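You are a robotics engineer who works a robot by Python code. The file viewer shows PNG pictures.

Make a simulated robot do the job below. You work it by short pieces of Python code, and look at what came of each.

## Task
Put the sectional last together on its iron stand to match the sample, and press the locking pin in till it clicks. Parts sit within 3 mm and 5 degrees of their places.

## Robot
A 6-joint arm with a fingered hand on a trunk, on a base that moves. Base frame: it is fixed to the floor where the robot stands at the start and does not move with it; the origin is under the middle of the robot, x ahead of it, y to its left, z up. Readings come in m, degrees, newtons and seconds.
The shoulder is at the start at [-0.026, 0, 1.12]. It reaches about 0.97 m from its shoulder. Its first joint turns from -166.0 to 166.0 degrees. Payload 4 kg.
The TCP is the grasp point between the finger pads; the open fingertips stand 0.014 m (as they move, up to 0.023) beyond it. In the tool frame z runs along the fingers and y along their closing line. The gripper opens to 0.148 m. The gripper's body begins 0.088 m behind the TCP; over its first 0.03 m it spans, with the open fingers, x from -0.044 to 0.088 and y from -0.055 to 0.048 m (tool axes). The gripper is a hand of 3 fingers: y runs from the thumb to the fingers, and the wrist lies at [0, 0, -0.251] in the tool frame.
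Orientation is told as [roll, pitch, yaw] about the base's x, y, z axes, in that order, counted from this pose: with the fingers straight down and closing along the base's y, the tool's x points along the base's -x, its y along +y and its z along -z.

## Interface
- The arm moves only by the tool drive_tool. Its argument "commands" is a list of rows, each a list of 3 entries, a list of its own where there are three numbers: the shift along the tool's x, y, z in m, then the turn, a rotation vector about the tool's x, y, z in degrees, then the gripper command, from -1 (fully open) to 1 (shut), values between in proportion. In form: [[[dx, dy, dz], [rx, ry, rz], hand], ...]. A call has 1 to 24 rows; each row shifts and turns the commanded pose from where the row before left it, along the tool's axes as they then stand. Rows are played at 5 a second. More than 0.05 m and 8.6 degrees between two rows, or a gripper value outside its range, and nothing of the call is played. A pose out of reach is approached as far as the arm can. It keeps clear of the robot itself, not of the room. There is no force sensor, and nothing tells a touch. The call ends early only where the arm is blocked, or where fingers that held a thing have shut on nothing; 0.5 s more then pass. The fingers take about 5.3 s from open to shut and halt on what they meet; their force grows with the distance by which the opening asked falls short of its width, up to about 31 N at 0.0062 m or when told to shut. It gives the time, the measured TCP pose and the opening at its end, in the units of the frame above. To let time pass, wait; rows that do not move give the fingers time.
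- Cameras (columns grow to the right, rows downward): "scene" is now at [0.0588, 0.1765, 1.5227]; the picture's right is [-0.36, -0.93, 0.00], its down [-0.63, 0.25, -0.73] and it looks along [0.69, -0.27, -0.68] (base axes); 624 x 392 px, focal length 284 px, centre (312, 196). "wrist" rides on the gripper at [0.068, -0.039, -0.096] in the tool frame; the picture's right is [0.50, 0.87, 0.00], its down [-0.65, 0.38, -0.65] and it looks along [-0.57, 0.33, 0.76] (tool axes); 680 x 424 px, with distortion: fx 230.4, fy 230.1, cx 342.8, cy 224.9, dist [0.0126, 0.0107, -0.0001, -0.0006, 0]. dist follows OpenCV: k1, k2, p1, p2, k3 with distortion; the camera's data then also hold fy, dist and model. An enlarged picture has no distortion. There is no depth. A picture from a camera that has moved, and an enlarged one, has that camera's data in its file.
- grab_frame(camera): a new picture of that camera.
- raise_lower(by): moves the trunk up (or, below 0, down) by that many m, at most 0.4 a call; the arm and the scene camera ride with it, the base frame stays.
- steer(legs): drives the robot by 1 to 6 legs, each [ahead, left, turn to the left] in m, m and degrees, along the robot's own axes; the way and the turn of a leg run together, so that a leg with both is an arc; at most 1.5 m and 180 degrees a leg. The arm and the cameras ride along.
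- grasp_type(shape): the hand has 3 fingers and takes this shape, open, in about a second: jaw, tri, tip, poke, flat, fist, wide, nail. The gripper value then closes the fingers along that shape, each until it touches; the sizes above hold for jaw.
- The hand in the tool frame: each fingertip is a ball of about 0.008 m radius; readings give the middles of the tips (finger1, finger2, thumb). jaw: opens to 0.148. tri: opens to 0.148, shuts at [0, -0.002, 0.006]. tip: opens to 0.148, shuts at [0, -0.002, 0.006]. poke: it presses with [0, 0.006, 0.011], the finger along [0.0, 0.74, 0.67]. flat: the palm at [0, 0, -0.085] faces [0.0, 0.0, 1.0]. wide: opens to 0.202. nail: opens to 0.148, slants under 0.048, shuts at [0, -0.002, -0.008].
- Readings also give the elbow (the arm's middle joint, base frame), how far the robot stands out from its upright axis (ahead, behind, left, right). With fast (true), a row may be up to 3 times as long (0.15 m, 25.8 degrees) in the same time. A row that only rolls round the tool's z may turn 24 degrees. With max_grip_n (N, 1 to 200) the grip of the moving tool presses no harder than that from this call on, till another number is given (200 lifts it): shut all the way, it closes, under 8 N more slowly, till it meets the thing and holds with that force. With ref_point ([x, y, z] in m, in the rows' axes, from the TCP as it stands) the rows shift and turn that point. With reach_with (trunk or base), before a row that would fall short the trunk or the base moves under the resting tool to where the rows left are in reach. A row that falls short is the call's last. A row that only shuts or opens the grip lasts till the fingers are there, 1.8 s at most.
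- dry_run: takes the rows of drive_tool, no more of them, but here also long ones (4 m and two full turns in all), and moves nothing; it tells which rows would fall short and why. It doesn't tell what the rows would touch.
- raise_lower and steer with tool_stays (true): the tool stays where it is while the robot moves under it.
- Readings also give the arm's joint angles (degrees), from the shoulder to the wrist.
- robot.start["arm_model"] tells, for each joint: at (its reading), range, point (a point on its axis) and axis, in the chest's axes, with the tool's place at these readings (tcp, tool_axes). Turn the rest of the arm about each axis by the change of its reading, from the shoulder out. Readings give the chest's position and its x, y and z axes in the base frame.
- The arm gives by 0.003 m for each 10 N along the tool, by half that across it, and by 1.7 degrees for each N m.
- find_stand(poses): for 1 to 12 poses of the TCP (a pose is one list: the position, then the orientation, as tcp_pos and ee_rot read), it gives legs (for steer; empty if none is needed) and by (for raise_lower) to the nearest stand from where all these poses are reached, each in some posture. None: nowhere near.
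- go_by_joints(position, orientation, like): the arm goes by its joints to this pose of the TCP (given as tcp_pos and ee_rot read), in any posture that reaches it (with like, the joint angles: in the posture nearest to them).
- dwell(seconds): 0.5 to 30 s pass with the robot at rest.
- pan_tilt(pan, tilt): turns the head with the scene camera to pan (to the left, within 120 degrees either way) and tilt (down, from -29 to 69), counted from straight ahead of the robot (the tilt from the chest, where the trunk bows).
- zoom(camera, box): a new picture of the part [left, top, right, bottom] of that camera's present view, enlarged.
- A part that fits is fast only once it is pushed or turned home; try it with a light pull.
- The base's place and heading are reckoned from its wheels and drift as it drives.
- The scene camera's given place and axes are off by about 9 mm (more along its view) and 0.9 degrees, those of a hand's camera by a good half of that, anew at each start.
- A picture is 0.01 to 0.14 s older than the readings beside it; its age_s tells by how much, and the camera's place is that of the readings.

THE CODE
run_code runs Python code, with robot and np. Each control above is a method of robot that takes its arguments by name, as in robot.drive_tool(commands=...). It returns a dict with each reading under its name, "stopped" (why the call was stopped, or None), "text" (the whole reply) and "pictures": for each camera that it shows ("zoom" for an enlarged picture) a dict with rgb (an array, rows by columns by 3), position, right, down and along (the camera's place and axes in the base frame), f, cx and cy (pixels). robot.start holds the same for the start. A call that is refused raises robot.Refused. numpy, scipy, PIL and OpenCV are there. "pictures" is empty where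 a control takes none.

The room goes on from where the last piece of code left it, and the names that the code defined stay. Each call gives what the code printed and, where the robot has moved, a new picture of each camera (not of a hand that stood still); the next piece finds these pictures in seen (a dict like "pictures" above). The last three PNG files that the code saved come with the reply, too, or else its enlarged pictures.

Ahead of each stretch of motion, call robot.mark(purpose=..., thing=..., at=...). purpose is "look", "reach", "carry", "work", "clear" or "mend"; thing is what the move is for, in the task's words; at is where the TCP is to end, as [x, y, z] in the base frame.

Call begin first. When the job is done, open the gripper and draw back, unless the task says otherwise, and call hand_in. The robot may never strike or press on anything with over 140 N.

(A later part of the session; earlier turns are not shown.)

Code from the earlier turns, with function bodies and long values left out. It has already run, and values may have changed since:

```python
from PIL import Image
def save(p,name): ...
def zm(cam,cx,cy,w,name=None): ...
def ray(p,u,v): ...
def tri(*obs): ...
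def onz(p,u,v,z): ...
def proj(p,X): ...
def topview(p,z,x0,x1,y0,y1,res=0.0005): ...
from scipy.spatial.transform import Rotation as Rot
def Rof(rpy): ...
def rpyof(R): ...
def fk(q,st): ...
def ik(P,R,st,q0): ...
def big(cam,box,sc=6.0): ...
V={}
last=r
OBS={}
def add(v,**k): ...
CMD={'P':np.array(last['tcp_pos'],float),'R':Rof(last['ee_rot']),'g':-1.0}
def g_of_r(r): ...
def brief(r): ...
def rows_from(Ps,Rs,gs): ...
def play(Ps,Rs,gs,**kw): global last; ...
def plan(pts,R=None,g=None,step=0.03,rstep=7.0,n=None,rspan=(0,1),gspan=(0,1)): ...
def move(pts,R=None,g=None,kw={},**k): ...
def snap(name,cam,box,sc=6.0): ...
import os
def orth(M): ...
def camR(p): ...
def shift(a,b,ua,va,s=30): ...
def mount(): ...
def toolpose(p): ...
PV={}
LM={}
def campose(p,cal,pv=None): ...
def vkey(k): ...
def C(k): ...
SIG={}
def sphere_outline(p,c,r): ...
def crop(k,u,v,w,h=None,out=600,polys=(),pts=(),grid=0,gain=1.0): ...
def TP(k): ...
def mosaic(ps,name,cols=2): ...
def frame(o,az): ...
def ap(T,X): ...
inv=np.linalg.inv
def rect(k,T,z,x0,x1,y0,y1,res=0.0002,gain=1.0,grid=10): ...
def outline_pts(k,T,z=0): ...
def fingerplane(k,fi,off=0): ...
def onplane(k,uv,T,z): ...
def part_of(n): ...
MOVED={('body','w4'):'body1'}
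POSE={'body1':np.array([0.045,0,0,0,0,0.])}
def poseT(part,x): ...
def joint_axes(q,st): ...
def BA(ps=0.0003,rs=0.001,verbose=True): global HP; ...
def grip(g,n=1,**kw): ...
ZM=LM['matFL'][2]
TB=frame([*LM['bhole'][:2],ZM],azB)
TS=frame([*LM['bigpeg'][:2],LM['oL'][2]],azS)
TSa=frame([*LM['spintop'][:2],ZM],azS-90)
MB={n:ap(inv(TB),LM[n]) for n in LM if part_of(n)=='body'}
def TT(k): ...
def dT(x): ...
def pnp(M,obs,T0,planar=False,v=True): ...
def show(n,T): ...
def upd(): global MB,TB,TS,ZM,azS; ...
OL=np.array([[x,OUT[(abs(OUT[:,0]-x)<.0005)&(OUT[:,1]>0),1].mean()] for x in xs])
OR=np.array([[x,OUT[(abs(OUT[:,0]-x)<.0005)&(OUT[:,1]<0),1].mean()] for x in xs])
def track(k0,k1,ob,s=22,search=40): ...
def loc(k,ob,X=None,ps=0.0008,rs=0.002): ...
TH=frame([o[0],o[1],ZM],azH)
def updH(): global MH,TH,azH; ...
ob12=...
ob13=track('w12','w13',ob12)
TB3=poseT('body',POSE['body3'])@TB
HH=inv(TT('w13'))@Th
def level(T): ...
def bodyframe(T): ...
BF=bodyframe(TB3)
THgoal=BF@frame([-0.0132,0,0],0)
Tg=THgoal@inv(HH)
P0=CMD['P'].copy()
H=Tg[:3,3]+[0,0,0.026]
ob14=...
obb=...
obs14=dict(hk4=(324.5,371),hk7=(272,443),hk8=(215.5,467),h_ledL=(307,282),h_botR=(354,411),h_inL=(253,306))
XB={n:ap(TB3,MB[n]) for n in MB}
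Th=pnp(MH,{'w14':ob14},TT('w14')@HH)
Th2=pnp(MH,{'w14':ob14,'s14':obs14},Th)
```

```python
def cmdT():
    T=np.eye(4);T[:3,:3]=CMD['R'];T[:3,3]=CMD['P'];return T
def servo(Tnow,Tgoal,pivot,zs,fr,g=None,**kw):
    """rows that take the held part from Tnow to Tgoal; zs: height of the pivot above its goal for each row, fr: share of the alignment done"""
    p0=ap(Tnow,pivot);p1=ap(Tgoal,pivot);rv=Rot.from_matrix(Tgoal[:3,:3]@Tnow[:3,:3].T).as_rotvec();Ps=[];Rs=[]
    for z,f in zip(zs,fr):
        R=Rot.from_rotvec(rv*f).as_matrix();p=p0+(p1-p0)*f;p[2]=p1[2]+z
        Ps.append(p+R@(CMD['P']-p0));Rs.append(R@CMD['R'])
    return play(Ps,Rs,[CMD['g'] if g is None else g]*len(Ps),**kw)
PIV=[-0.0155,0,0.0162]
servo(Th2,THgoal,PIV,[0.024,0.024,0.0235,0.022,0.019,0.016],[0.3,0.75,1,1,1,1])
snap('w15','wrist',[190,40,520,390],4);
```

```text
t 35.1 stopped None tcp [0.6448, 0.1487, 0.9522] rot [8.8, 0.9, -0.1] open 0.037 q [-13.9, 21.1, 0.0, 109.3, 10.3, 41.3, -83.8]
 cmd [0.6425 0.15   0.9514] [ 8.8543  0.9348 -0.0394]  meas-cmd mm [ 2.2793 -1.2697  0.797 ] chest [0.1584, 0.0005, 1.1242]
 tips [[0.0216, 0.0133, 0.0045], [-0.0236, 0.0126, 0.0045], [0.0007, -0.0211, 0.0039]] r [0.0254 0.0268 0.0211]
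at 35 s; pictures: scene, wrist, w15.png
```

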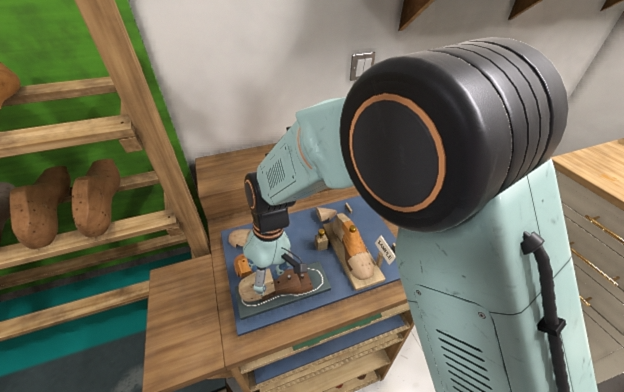

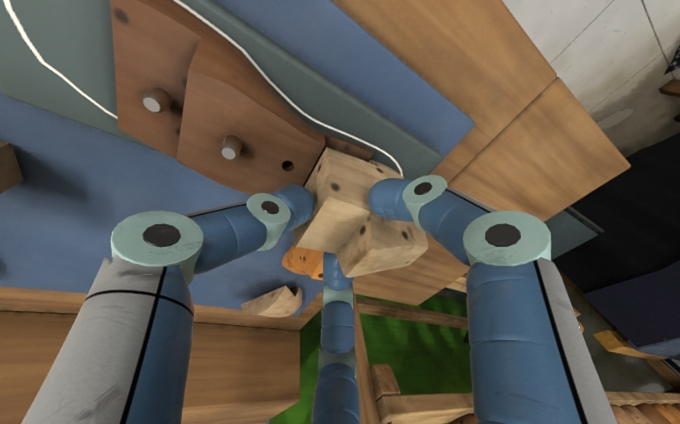

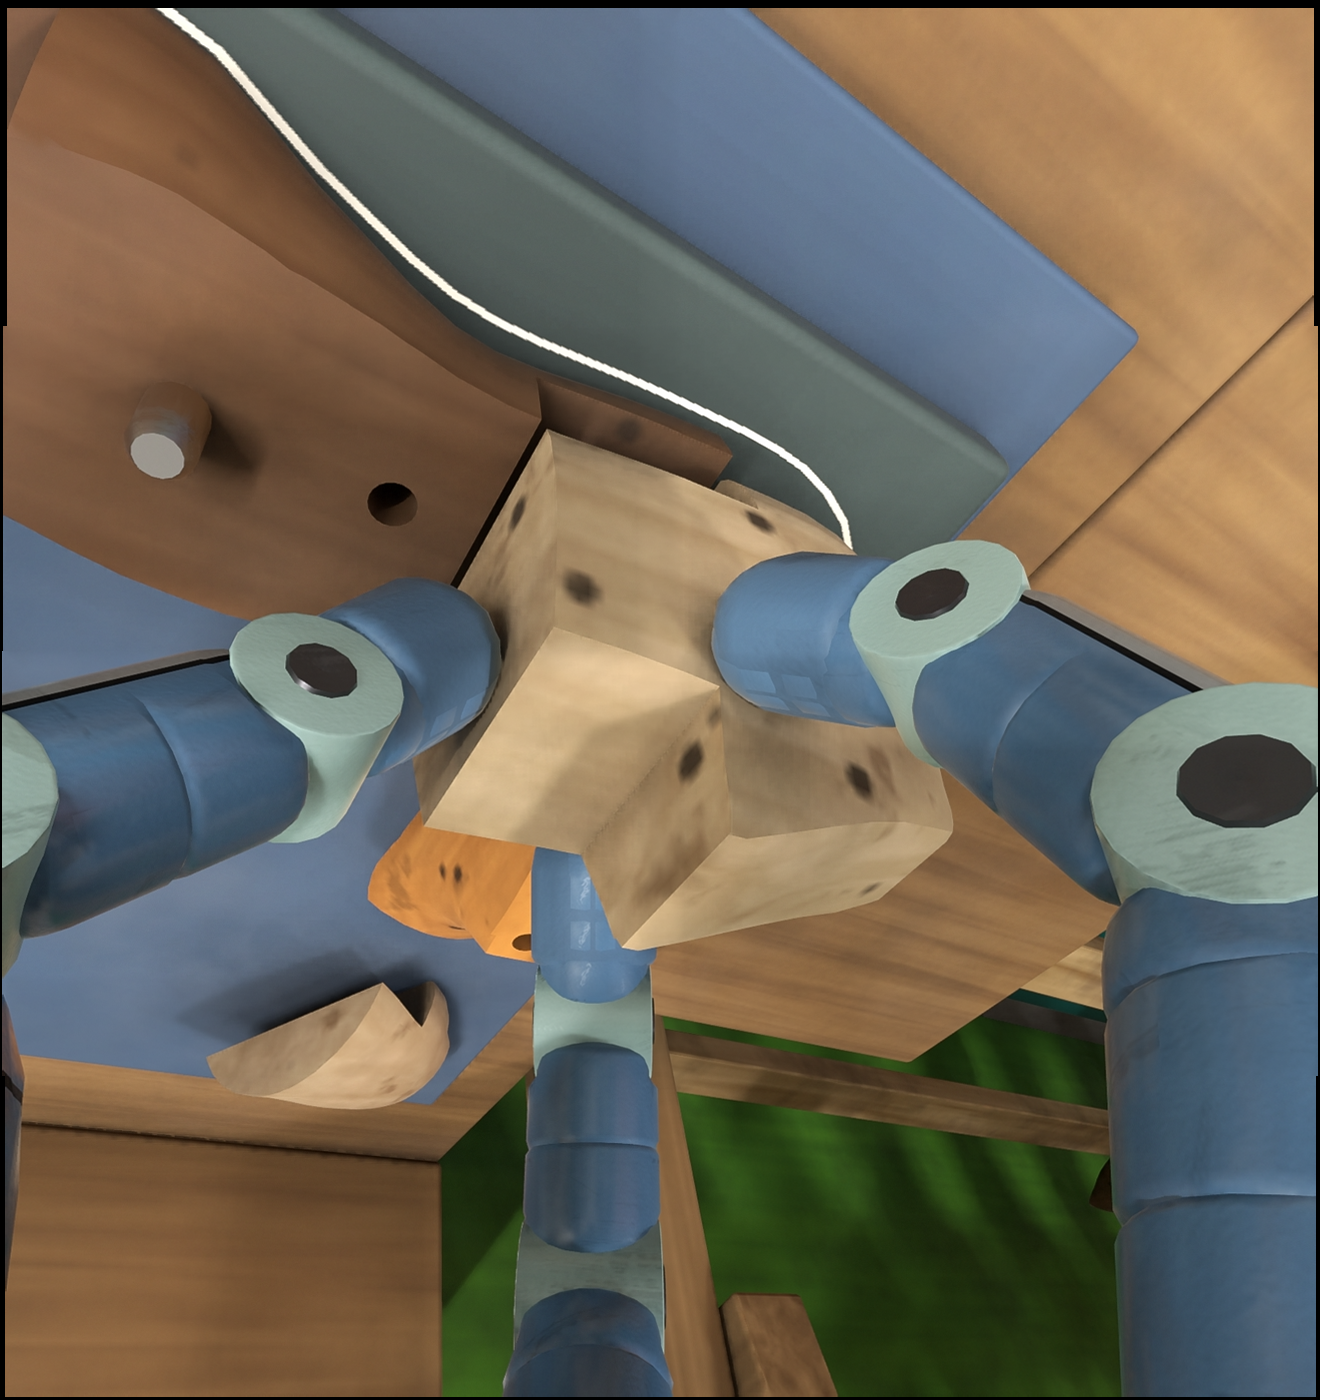

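```python
ob15=track('w14','w15',ob14,s=14,search=8);print({n:np.round(np.subtract(ob15[n],ob14[n]),1).tolist() for n in ob15})
obb15=dict(mpeg=(157.5,455.5),bhole=(392.5,504),bk2=(627,431),b_stepR=(541,420),b_rearR=(733,455),b_inR=(539,377))
loc('w15',obb15,XB)
Th=pnp(MH,{'w15':ob15},Th2);show('heel in body frame',inv(BF)@Th)
print('hole mouth',ap(inv(BF)@Th,PIV)*1000,'lower step',ap(inv(BF)@Th,[-0.0325,0,0])*1000)
show('in hand',inv(TT('w15'))@Th);show('in hand',inv(TT('w14'))@Th2)
print(proj(C('w15'),[LM[n] for n in('t_L','t_R','ik1','ik2','matFL')]))
```

```text
{'h_botR': [0.2, -0.2], 'h_ledL': [-1.8, -1.0], 'h_inR': [-1.1, -1.8], 'h_inL': [0.1, 0.1], 'h_topR': [-0.4, -2.0], 'h_topL': [-1.4, -0.8], 'hk4': [-0.3, -2.0], 'hk6': [-0.3, 0.2], 'hk7': [-0.7, 0.0], 'hk9': [-0.3, 0.9], 'hk1': [-0.1, -1.1], 'hk3': [-0.3, -1.9]}
loc w15 [-0.51  0.92 -0.66  1.83 -0.31 -1.81] max res 1.8
pnp rms 1.43 max 3.3
heel in body frame [-12.59   0.31  16.11] mm [ 0.73 -0.03 -0.1 ] deg
hole mouth [-28.0942   0.1301  32.2992] lower step [-45.0854   0.3656  16.0917]
in hand [ -0.58 -20.88  46.69] mm [-178.22    8.75  -88.79] deg
in hand [ -0.54 -20.79  46.79] mm [-178.66    8.95  -89.07] deg
[[ 384.5775  982.4191]
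 [ 209.2464 1057.6083]
 [ 442.9568  871.6052]
 [ 458.65    873.8783]
 [1137.9158  332.6381]]
at 35 s; pictures: none, as the robot has not moved
```

```python
THgoal=BF@frame([-0.0131,0.0002,0],0)
robot.mark(purpose='work',thing='heel section of the last',at=(CMD['P']-[0,0,0.016]).tolist())
r=servo(Th,THgoal@dT(np.r_[0,0,0,np.radians(0.3),0,0]),PIV,[0.0155,0.014,0.0115,0.009],[0.7,1,1,1])
snap('w16','wrist',[190,40,520,390],4)
ob16=track('w15','w16',ob15,s=14,search=25);dd={n:np.round(np.subtract(ob16[n],ob15[n]),1).tolist() for n in ob16};print(dd)
if r['tcp_pos'][2]-CMD['P'][2]<0.002 and np.median(np.abs(list(dd.values())))<4:
    move([CMD['P']-[0,0,0.0105]],n=5)
    snap('w17','wrist',[190,40,520,390],4)
    ob17=track('w16','w17',ob16,s=14,search=25);print({n:np.round(np.subtract(ob17[n],ob16[n]),1).tolist() for n in ob17})
    os.remove('w16.png')
```

```text
t 36.2 stopped None tcp [0.6435, 0.15, 0.9434] rot [8.9, 1.4, -0.1] open 0.037 q [-13.8, 22.1, 0.0, 109.0, 10.7, 41.0, -84.2]
 cmd [0.6428 0.1505 0.9443] [8.8939 1.3661 0.0576]  meas-cmd mm [ 0.7275 -0.4516 -0.9063] chest [0.1584, 0.0005, 1.1242]
 tips [[0.0216, 0.0133, 0.0045], [-0.0236, 0.0126, 0.0045], [0.0007, -0.0211, 0.0039]] r [0.0254 0.0268 0.0211]
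{'h_ledL': [-0.2, 0.8], 'h_inR': [0.0, -0.2], 'h_inL': [-0.1, 0.2], 'h_topR': [0.6, -0.3], 'h_topL': [0.7, 0.1], 'hk4': [-0.8, 0.0], 'hk6': [0.0, -1.0], 'hk7': [-1.5, -0.7], 'hk9': [-0.2, -1.2], 'hk3': [0.0, -0.1]}
t 37.4 stopped None tcp [0.6441, 0.1508, 0.9361] rot [9.0, 1.4, 0.0] open 0.0365 q [-13.7, 23.1, 0.0, 109.2, 11.2, 39.8, -84.8]
 cmd [0.6428 0.1505 0.9338] [8.8939 1.3661 0.0576]  meas-cmd mm [1.3275 0.3484 2.2937] chest [0.1578, 0.0008, 1.1253]
 tips [[0.0216, 0.0133, 0.0045], [-0.0236, 0.0126, 0.0045], [0.0, -0.0217, 0.0047]] r [0.0254 0.0268 0.0217]
{'h_ledL': [-0.2, 1.1], 'h_inR': [1.2, 2.7], 'h_inL': [-0.2, 1.7], 'h_topR': [-1.0, 3.7], 'h_topL': [-0.8, 2.4], 'hk4': [-0.4, 2.4], 'hk6': [0.0, 2.9], 'hk7': [1.5, 1.7], 'hk9': [0.1, 2.1], 'hk3': [-0.6, 3.2]}
at 37 s; pictures: scene, wrist, w17.png
```

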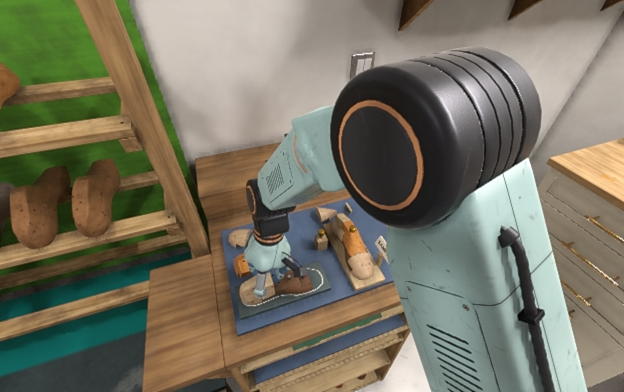

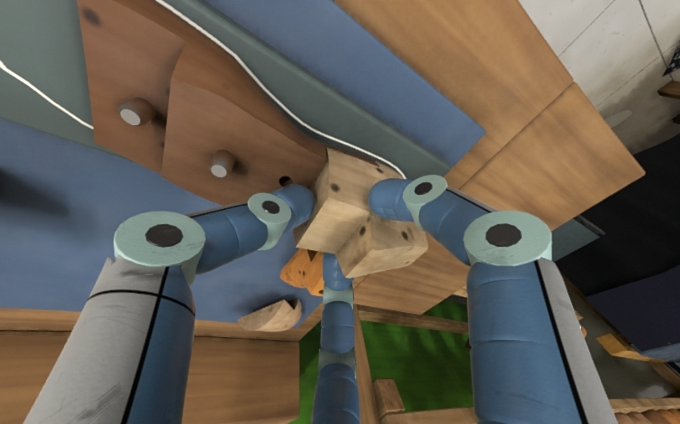

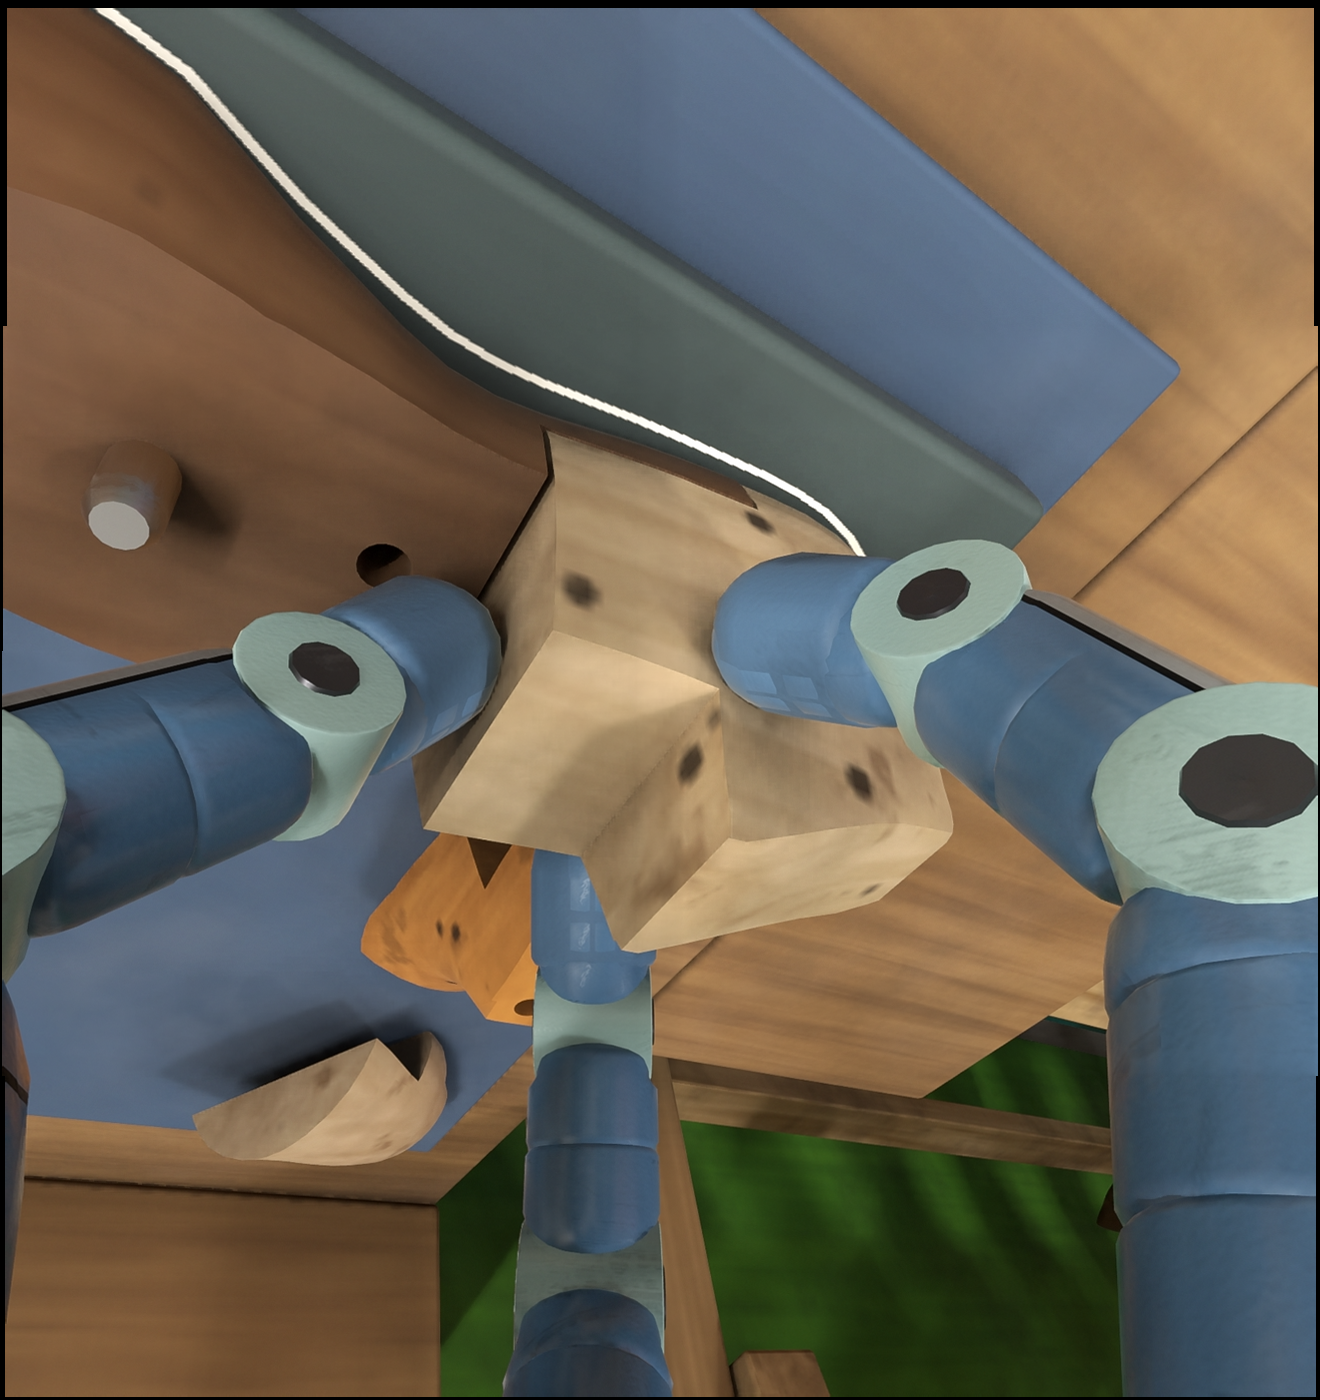

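```python
add('w14',t_L=(410,967),t_R=(243,1028),t_inL=(447,1018),tk1=(359,998),matFL=(1174,336));add('w15',t_L=(383,982),t_R=(207,1057),t_inL=(423,1026),matFL=(1136,336))
add('w17',t_L=(378,1038),t_R=(192,1117),t_inL=(418,1081),matFL=(1178,369),mpeg=(119,525.5),ik1=(439.5,929),ik2=(456,932.5));add('w10',t_inL=(782,1196));add('s1',t_inL=(128,353));add('w4',tk1=(1226,1119));add('w3',tk1=(762,1260))
add('w14',**obb);add('w15',**obb15,ik1=(443,872),ik2=(458,874));add('w14',ik1=(465,854),ik2=(477,856))
for k in('w14','w15','w17'): MOVED[('body',k)]='body3'
SIG['tk1']=2
BA(ps=0.0005);upd();updH();TB3=poseT('body',POSE['body3'])@TB;XB={n:ap(TB3,MB[n]) for n in MB};BF=bodyframe(TB3)
def updT():
    global TTo,MTo,azT
    d=LM['t_L']-LM['t_R'];azT=np.degrees(np.arctan2(d[1],d[0]))-90;o=(LM['t_L']*31.8+LM['t_R']*31.0)/62.8;TTo=frame([o[0],o[1],ZM-0.0005],azT)
    MTo={n:ap(inv(TTo),LM[n]) for n in LM if part_of(n)=='toe'}
updT();print(azT,TTo[:3,3],{n:np.round(v*1000,1).tolist() for n,v in MTo.items()})
YZ=np.eye(4);YZ[:3,:3]=np.array([[0,1,0],[0,0,1],[1,0,0]]).T
print('b_finL',onplane('w5',(492,961),poseT('body',POSE['body1'])@TB,0.0155))
ims=[rect('w1',TB@YZ,0.0765,-0.045,0.045,-0.005,0.04,0.00015,1.6),rect('w2',TB@YZ,0.0765,-0.045,0.045,-0.005,0.04,0.00015,1.6),rect('w3',TTo@YZ,0,-0.045,0.045,-0.005,0.04,0.00015,1.4),rect('w4',TTo@YZ,0,-0.045,0.045,-0.005,0.04,0.00015,1.4)]
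O=np.vstack([OL[OL[:,0]>0.038],[[0.0706,0],[0.0706,-0.008]],OR[OR[:,0]>0.038][::-1]])-[0.0107,0]
O3=np.c_[O,np.full(len(O),0.006)]
for k in('s1','w17'):
    q=proj(C(k),ap(TTo,O3));c=proj(C(k),ap(TTo,[0.025,0,0.015]))[0];ims.append(crop(k,*c,300,150,out=600,polys=[q]))
mosaic(ims,'a.png',2)
# the rack's post: its right edge as a plane from each of two views
def plane(p,a,b):
    o,d1=ray(p,*a);_,d2=ray(p,*b);n=np.cross(d1,d2);n/=np.linalg.norm(n);return n,n@o
zm('scene',190,170,208,'b.png');
```

```text
s1  rms 1.02 [('b_rearR', [3.3, 0.5]), ('h_ledR', [2.8, -1.3])]
w1  rms 0.89 [('matFR', [0.6, 3.3])]
w2  rms 0.96 [('b_stepR', [2.8, -0.1]), ('pb3', [-0.9, 3.0]), ('i_inR', [-3.3, 2.2])]
w3  rms 0.90 [('oK', [1.2, 4.4])]
w4 body1 rms 0.75 [('b_fstepL', [-0.4, -2.6])]
s7 body2 rms 1.00 [('bk2', [0.1, 3.3])]
w7  rms 0.77 [('i_topR', [0.0, 2.7])]
w10  rms 1.41 [('i_topR', [-1.2, -4.2]), ('oK', [-4.7, -3.0])]
w11  rms 0.68 [('matBR', [-2.7, -0.1])]
hand w1f 0 0 [ 4.2951 -0.1211]
axis -0.7
axis -1.1
wrist [ 0.0031 -0.0054  0.012  -0.0026 -0.0045  0.0001] sd [0.0002 0.0007 0.0008 0.0011 0.001  0.001 ] tool [-0.0017  0.0046  0.0126]
scene [-0.0022 -0.004   0.0005  0.0035  0.      0.0024] sd [0.001  0.001  0.0009 0.0012 0.0013 0.0009]
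[ 0.0783  0.0084 -0.017   0.0664  0.0089 -0.0486]
w1 [ 0.1  0.1 -0.2 -0.1 -0.1  0. ]
w10 [ 0.3 -0.1 -0.1 -0.1 -0.4  0.7]
w11 [-0.4  0.2 -0.1  0.   0.6 -0.5]
w12 [ 0.2 -0.8  1.1 -0.2 -0.   0.1]
w14 [-0.1 -1.   0.6 -0.3  0.2 -0.6]
w15 [-0.3  1.1 -0.5  0.2 -0.3 -0.1]
w17 [-0.6 -0.4 -0.1  0.2 -0.1  0.2]
w2 [ 0.  -0.2  0.2 -0.5  0.3 -0.7]
w3 [-0.1 -0.6 -0.6 -0.4  0.9  0.8]
w4 [ 0.4 -0.1 -1.2  0.4 -0.1 -0.3]
w5 [-0.9  0.7  0.3 -0.   0.2  0.4]
w7 [ 1.2  0.1  0.4  0.  -0.5 -0. ]
w8 [ 0.2  0.8 -0.6  0.3  0.  -0.1]
w9 [-0.2  0.2  0.2  0.1  0.   0.1]
body1 [ 0.0428 -0.0284  0.    ] [ 0.0134 -0.0003 -4.4509]
body2 [-0.1621  0.0422  0.0375] [ 0.0881  0.1254 -7.7324]
body3 [-0.1611  0.0432  0.014 ] [ 0.1664 -0.2101 -7.4829]
57.29024457640699 [0.8238 0.1618 0.8711] {'t_L': [-0.0, 31.1, 16.6], 't_R': [-0.0, -31.9, 16.7], 't_inL': [26.6, 24.8, 16.5], 'tk1': [-0.4, 14.5, 21.6]}
b_finL [0.049  0.0314 0.0155]
at 37 s; pictures: a.png, b.png
```

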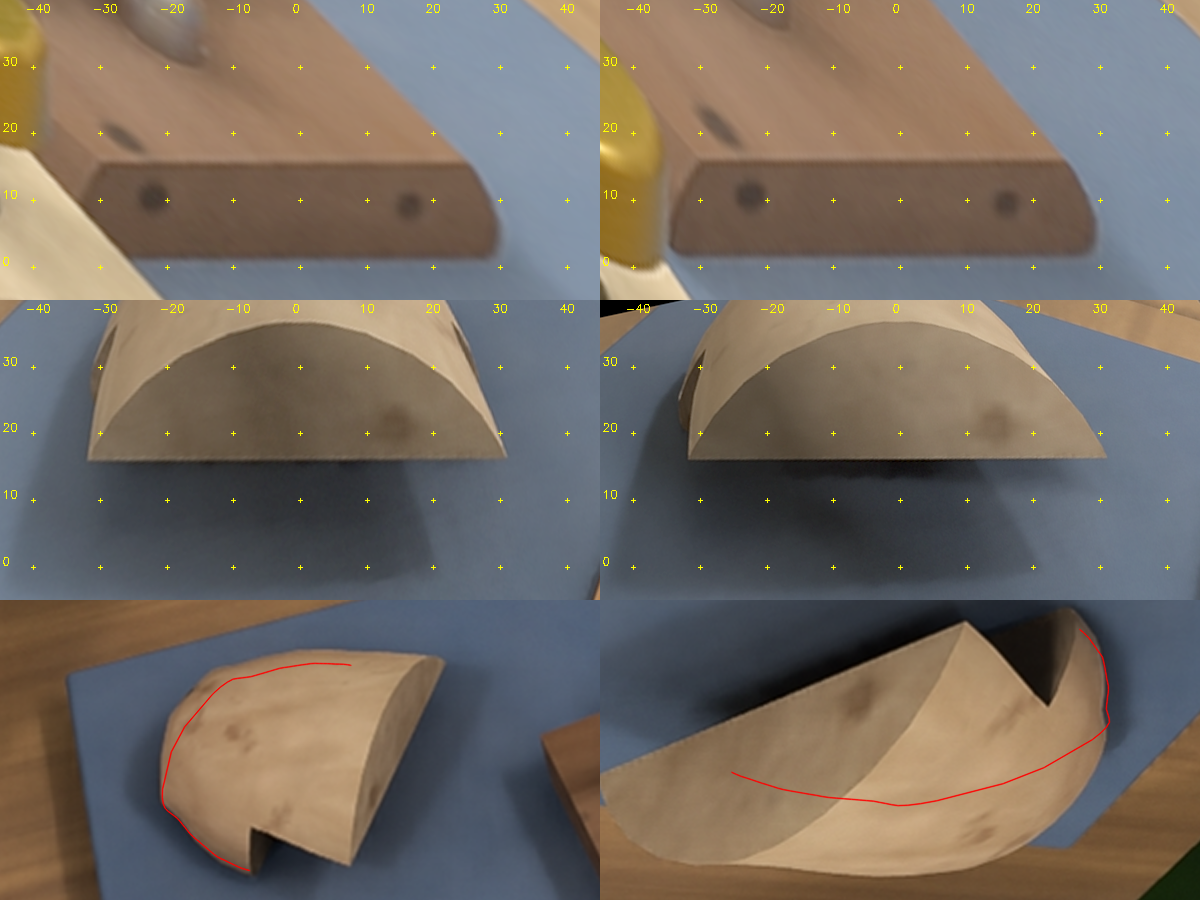

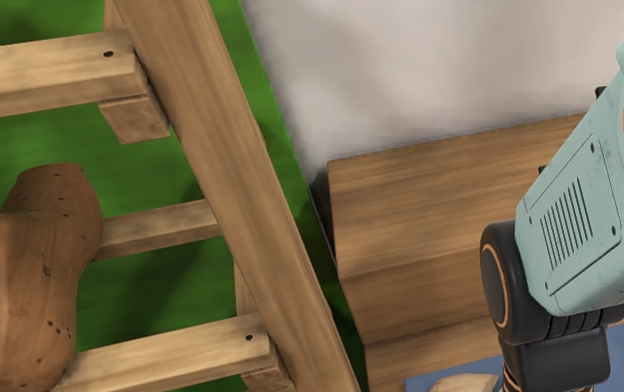

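```python
zp=zm('scene',190,170,208);zp['cam']='scene';V['zp']=zp
n1,d1=plane(C('zp'),(209,0),(360,385));n2,d2=plane(C('w3'),(885,1342),(935,1475))
for z in(0.85,1.0,1.2): print(np.linalg.solve(np.array([n1,n2,[0,0,1]]),[d1,d2,z]))
# pinch: thumb + finger1 across the toe, finger2 free ahead of its tip
xc=0.0325;yl=np.interp(xc+0.0107,*OL.T);yr=np.interp(xc+0.0107,*OR.T);print(yl,yr)
rc=(yl-yr-0.0004+2*0.0068)/np.sqrt(3);print(rc)
GT=ap(TTo,[xc+0.0013+rc/2,(yl+yr)/2,0.0178]);yawT=azT-30;print(GT,yawT)
print(ik(GT,Rof([0,0,yawT]),last,last['joint angles']))
Pp=ap(BF,[0.0502+xc+0.0013+rc/2,(yl+yr)/2,0.0178]);print(Pp,ik(Pp,Rof([0,0,-121.4]),last,last['joint angles']))
print('free finger at place',ap(BF,[0.0502+xc+0.0013+rc/2+0.05,0,0.01]))
print('sample edge',ap(TSa,[[0.05,-0.043,0.011],[0.05,-0.035,0.016]]))
Image.fromarray(crop('s1',150,320,200,140,out=1000,grid=20)).save('a.png')
```

```text
[0.8306 0.2635 0.85  ]
[0.8364 0.2646 1.    ]
[0.8442 0.2659 1.2   ]
0.02861707936507941 -0.03406875000000003
0.043812704011606626
[0.8562 0.2072 0.8889] 27.29024457640699
(array([-17.3003,  60.9928,   0.    ,  41.6694,  -2.4913,  69.855 , -99.2229]), np.float64(2.2971713950431942e-10))
[0.6377 0.0179 0.9031] (array([ -2.1467,  23.5954,   0.    , 115.0101,  -0.5471,  33.5484,  34.0418]), np.float64(3.419961525754486e-11))
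free finger at place [ 0.6393 -0.0322  0.8953]
sample edge [[ 0.6447 -0.0516  0.8829]
 [ 0.6445 -0.0596  0.8879]]
at 37 s; pictures: a.png
```

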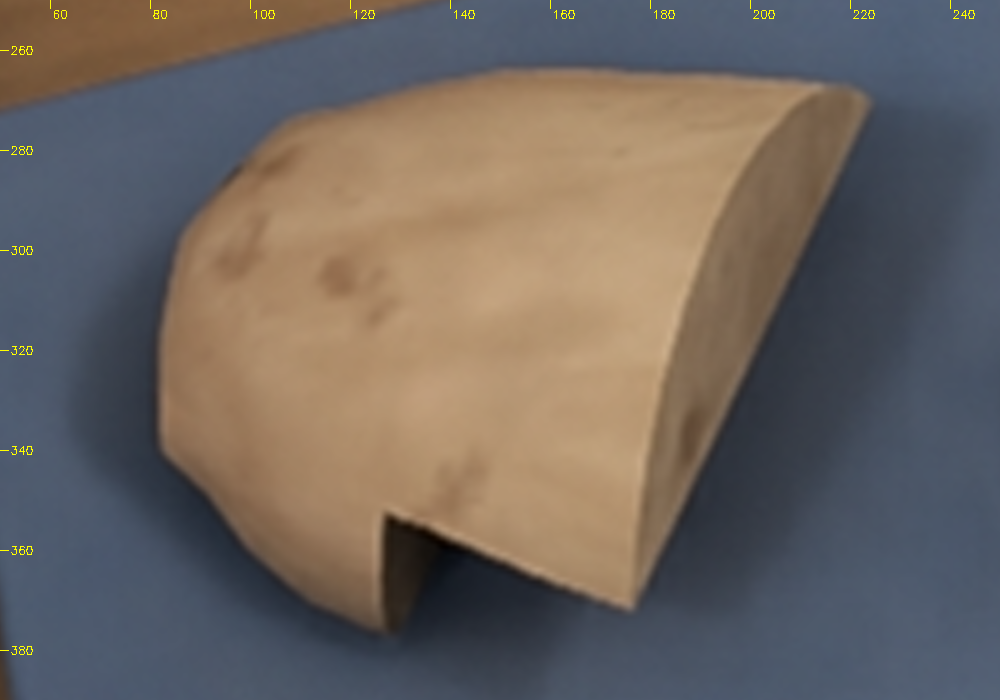

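```python
snap('s17r','scene',[60,0,260,260],4)['key']='w17'
a=crop('w1f',1170,890,500,340,out=900,grid=50);b=crop('w4f',1170,890,400,340,out=720,grid=50)
mosaic([a,b],'a.png',2)
snap('w17r','wrist',[280,280,480,424],4)['key']='w17'
```

```text
at 37 s; pictures: s17r.png, a.png, w17r.png
```

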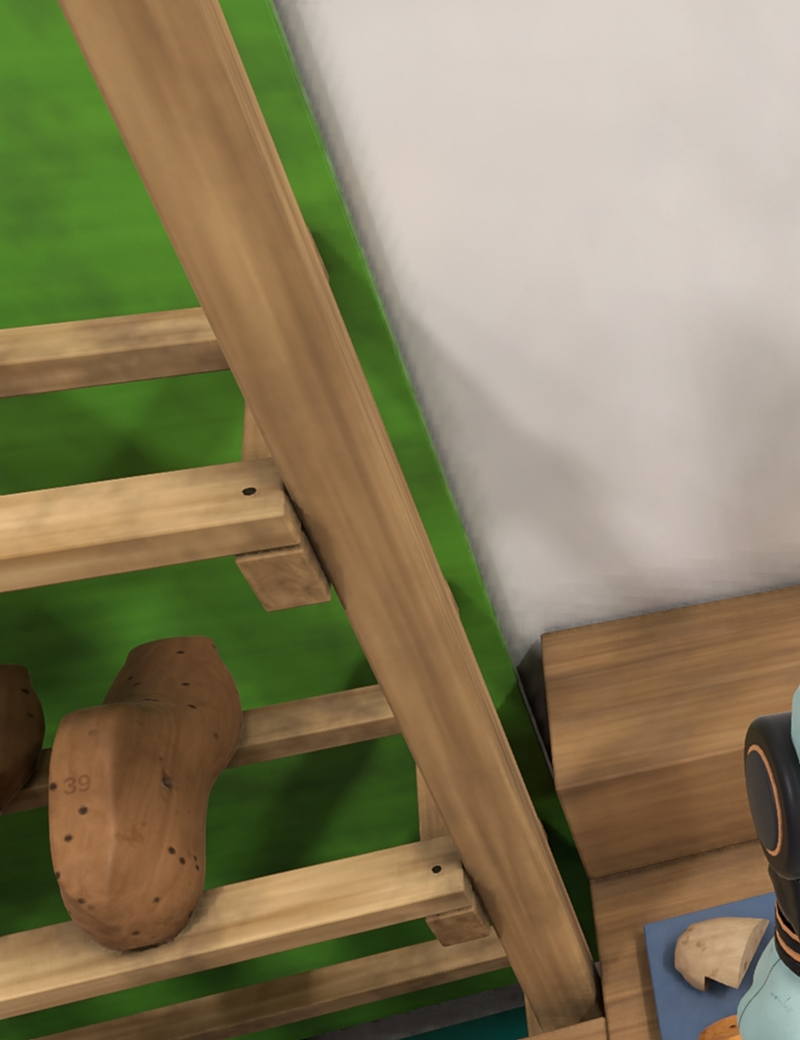

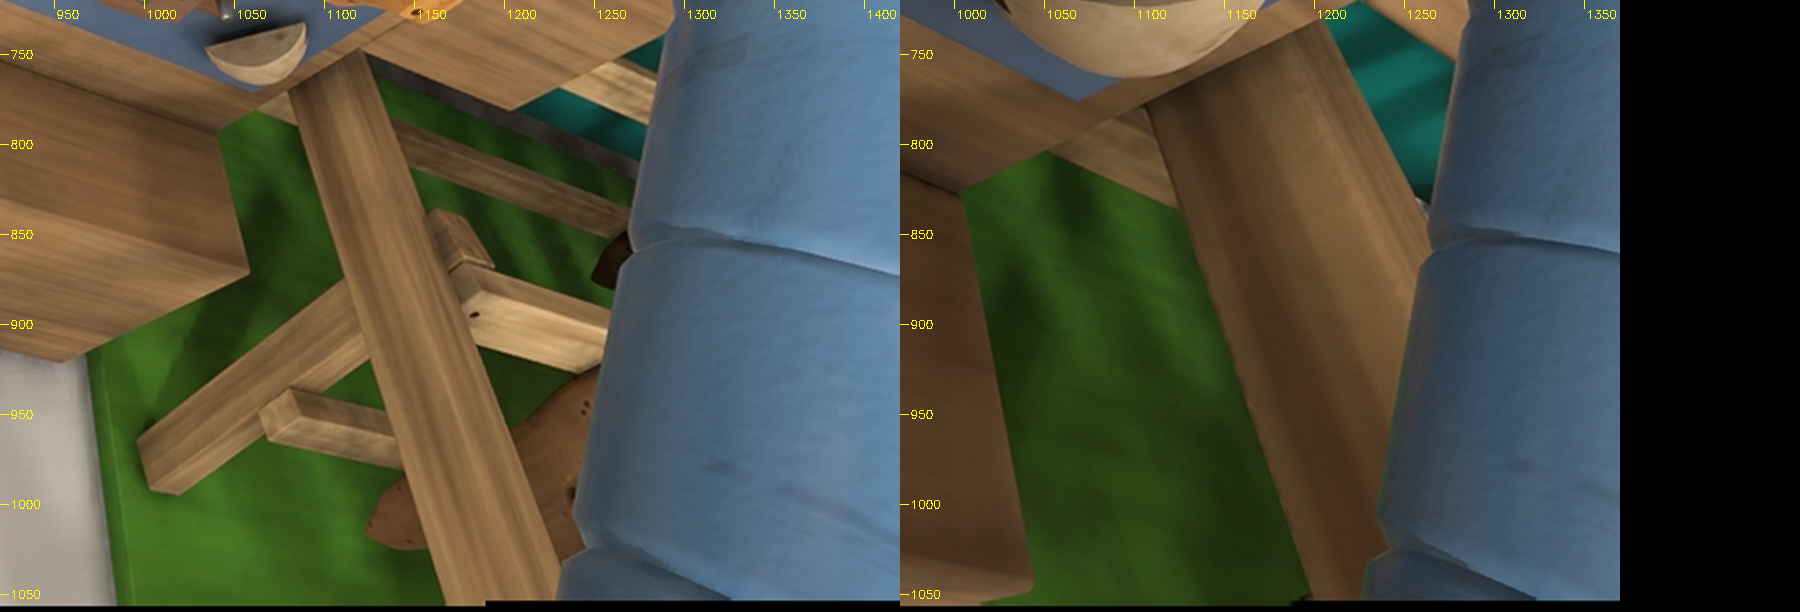

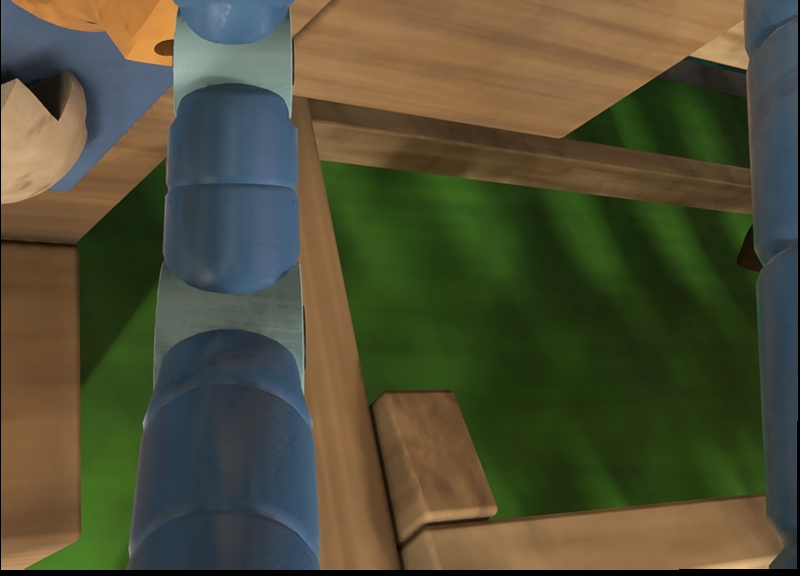

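```python
for nm,a,b in(('back right',((218,0),(597,970)),((1080,772),(1168,1058))),('front left',((62,0),(520,985)),((1122,750),(1230,1035)))):
    n1,d1=plane(C('s17r'),*a);n2,d2=plane(C('w1f'),*b)
    for z in(0.85,1.0,1.2): print(nm,np.linalg.solve(np.array([n1,n2,[0,0,1]]),[d1,d2,z]))
print('riser corner',tri((C('s17r'),559,792),(C('w17r'),81,535)))
```

```text
back right [0.9009 0.2756 0.85  ]
back right [0.9011 0.2755 1.    ]
back right [0.9014 0.2754 1.2   ]
front left [0.8605 0.3205 0.85  ]
front left [0.8604 0.3199 1.    ]
front left [0.8602 0.3191 1.2   ]
riser corner (array([0.9634, 0.2648, 0.9599]), [np.float64(9.106800293960794e-05), np.float64(9.106800293978481e-05)])
at 37 s; pictures: none, as the robot has not moved
```

```python
def pinchpose(T,mid,rc,lean):
    """hand pose for a thumb+finger1 pinch whose middle is at mid (part frame), finger2 ahead; lean: back, degrees"""
    R=T[:3,:3]@Rot.from_euler('y',-lean,degrees=True).as_matrix()@Rof([0,0,-30])
    m=np.array([rc/2*np.cos(np.radians(-30)),rc/2*np.sin(np.radians(-30))+0.0002,0.0072])
    return ap(T,mid)-R@m,R
midT=[xc+0.0012,(yl+yr)/2,0.0100]
GT,RT=pinchpose(TTo,midT,rc,12);print(GT,rpyof(RT),ik(GT,RT,last,last['joint angles']))
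P0=CMD['P']+[0,0,0.0018]
robot.mark(purpose='clear',thing='heel section of the last',at=(P0+[0.002,0,0.052]).tolist())
R_=CMD['R'].copy();keep=dict(CMD);CMD.update(P=P0,g=g_of_r(0.032))
Ps,Rs,gs=plan([P0+[0,-0.001,0.025],P0+[0.002,0,0.052]],g=g_of_r(0.040),step=0.018)
CMD.update(keep)
play([P0,P0]+Ps,[R_,R_]+Rs,[1.0,g_of_r(0.032)]+gs)
snap('w18','wrist',[190,40,520,390],4)
robot.mark(purpose='reach',thing='round toe section of the last',at=GT.tolist())
back=TTo[:3,0]
move([[0.70,0.158,0.998],[0.80,0.178,0.975],GT-0.006*back+[0,0,0.04]],R=RT,g=g_of_r(0.052),step=0.026)
snap('w19','wrist',[190,40,520,330],4.5);snap('s19','scene',[175,165,279,265])['key']='w19'
```

```text
[0.8552 0.2053 0.8927] [  6.0665 -10.3731  26.7391] (array([ -14.2087,   51.7822,    0.    ,   60.8334,    8.0418,   51.2691, -107.8673]), np.float64(1.569307617646045e-08))
t 39.7 stopped None tcp [0.6455, 0.15, 0.9872] rot [8.9, 1.4, -0.1] open 0.0636 q [-13.9, 18.2, 0.0, 106.8, 9.6, 47.0, -82.6]
 cmd [0.6448 0.1505 0.9876] [8.8939 1.3661 0.0576]  meas-cmd mm [ 0.7275 -0.4516 -0.4063] chest [0.1582, 0.0009, 1.1252]
 tips [[0.0349, 0.0198, 0.0059], [-0.0347, 0.0206, 0.0053], [-0.0002, -0.0399, 0.0062]] r [0.0401 0.0404 0.0399]
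t 42.6 stopped None tcp [0.8531, 0.1991, 0.9313] rot [6.3, -10.2, 26.5] open 0.0865 q [-13.7, 48.0, 0.0, 61.4, 8.1, 54.6, -107.8]
 cmd [0.852  0.2002 0.9327] [  6.0665 -10.3731  26.7391]  meas-cmd mm [ 1.1481 -1.1242 -1.3627] chest [0.1581, 0.0009, 1.1252]
 tips [[0.0437, 0.026, 0.0058], [-0.0439, 0.026, 0.0061], [-0.0006, -0.0508, 0.0055]] r [0.0508 0.051  0.0508]
at 43 s; pictures: scene, wrist, w18.png, w19.png, s19.png
```

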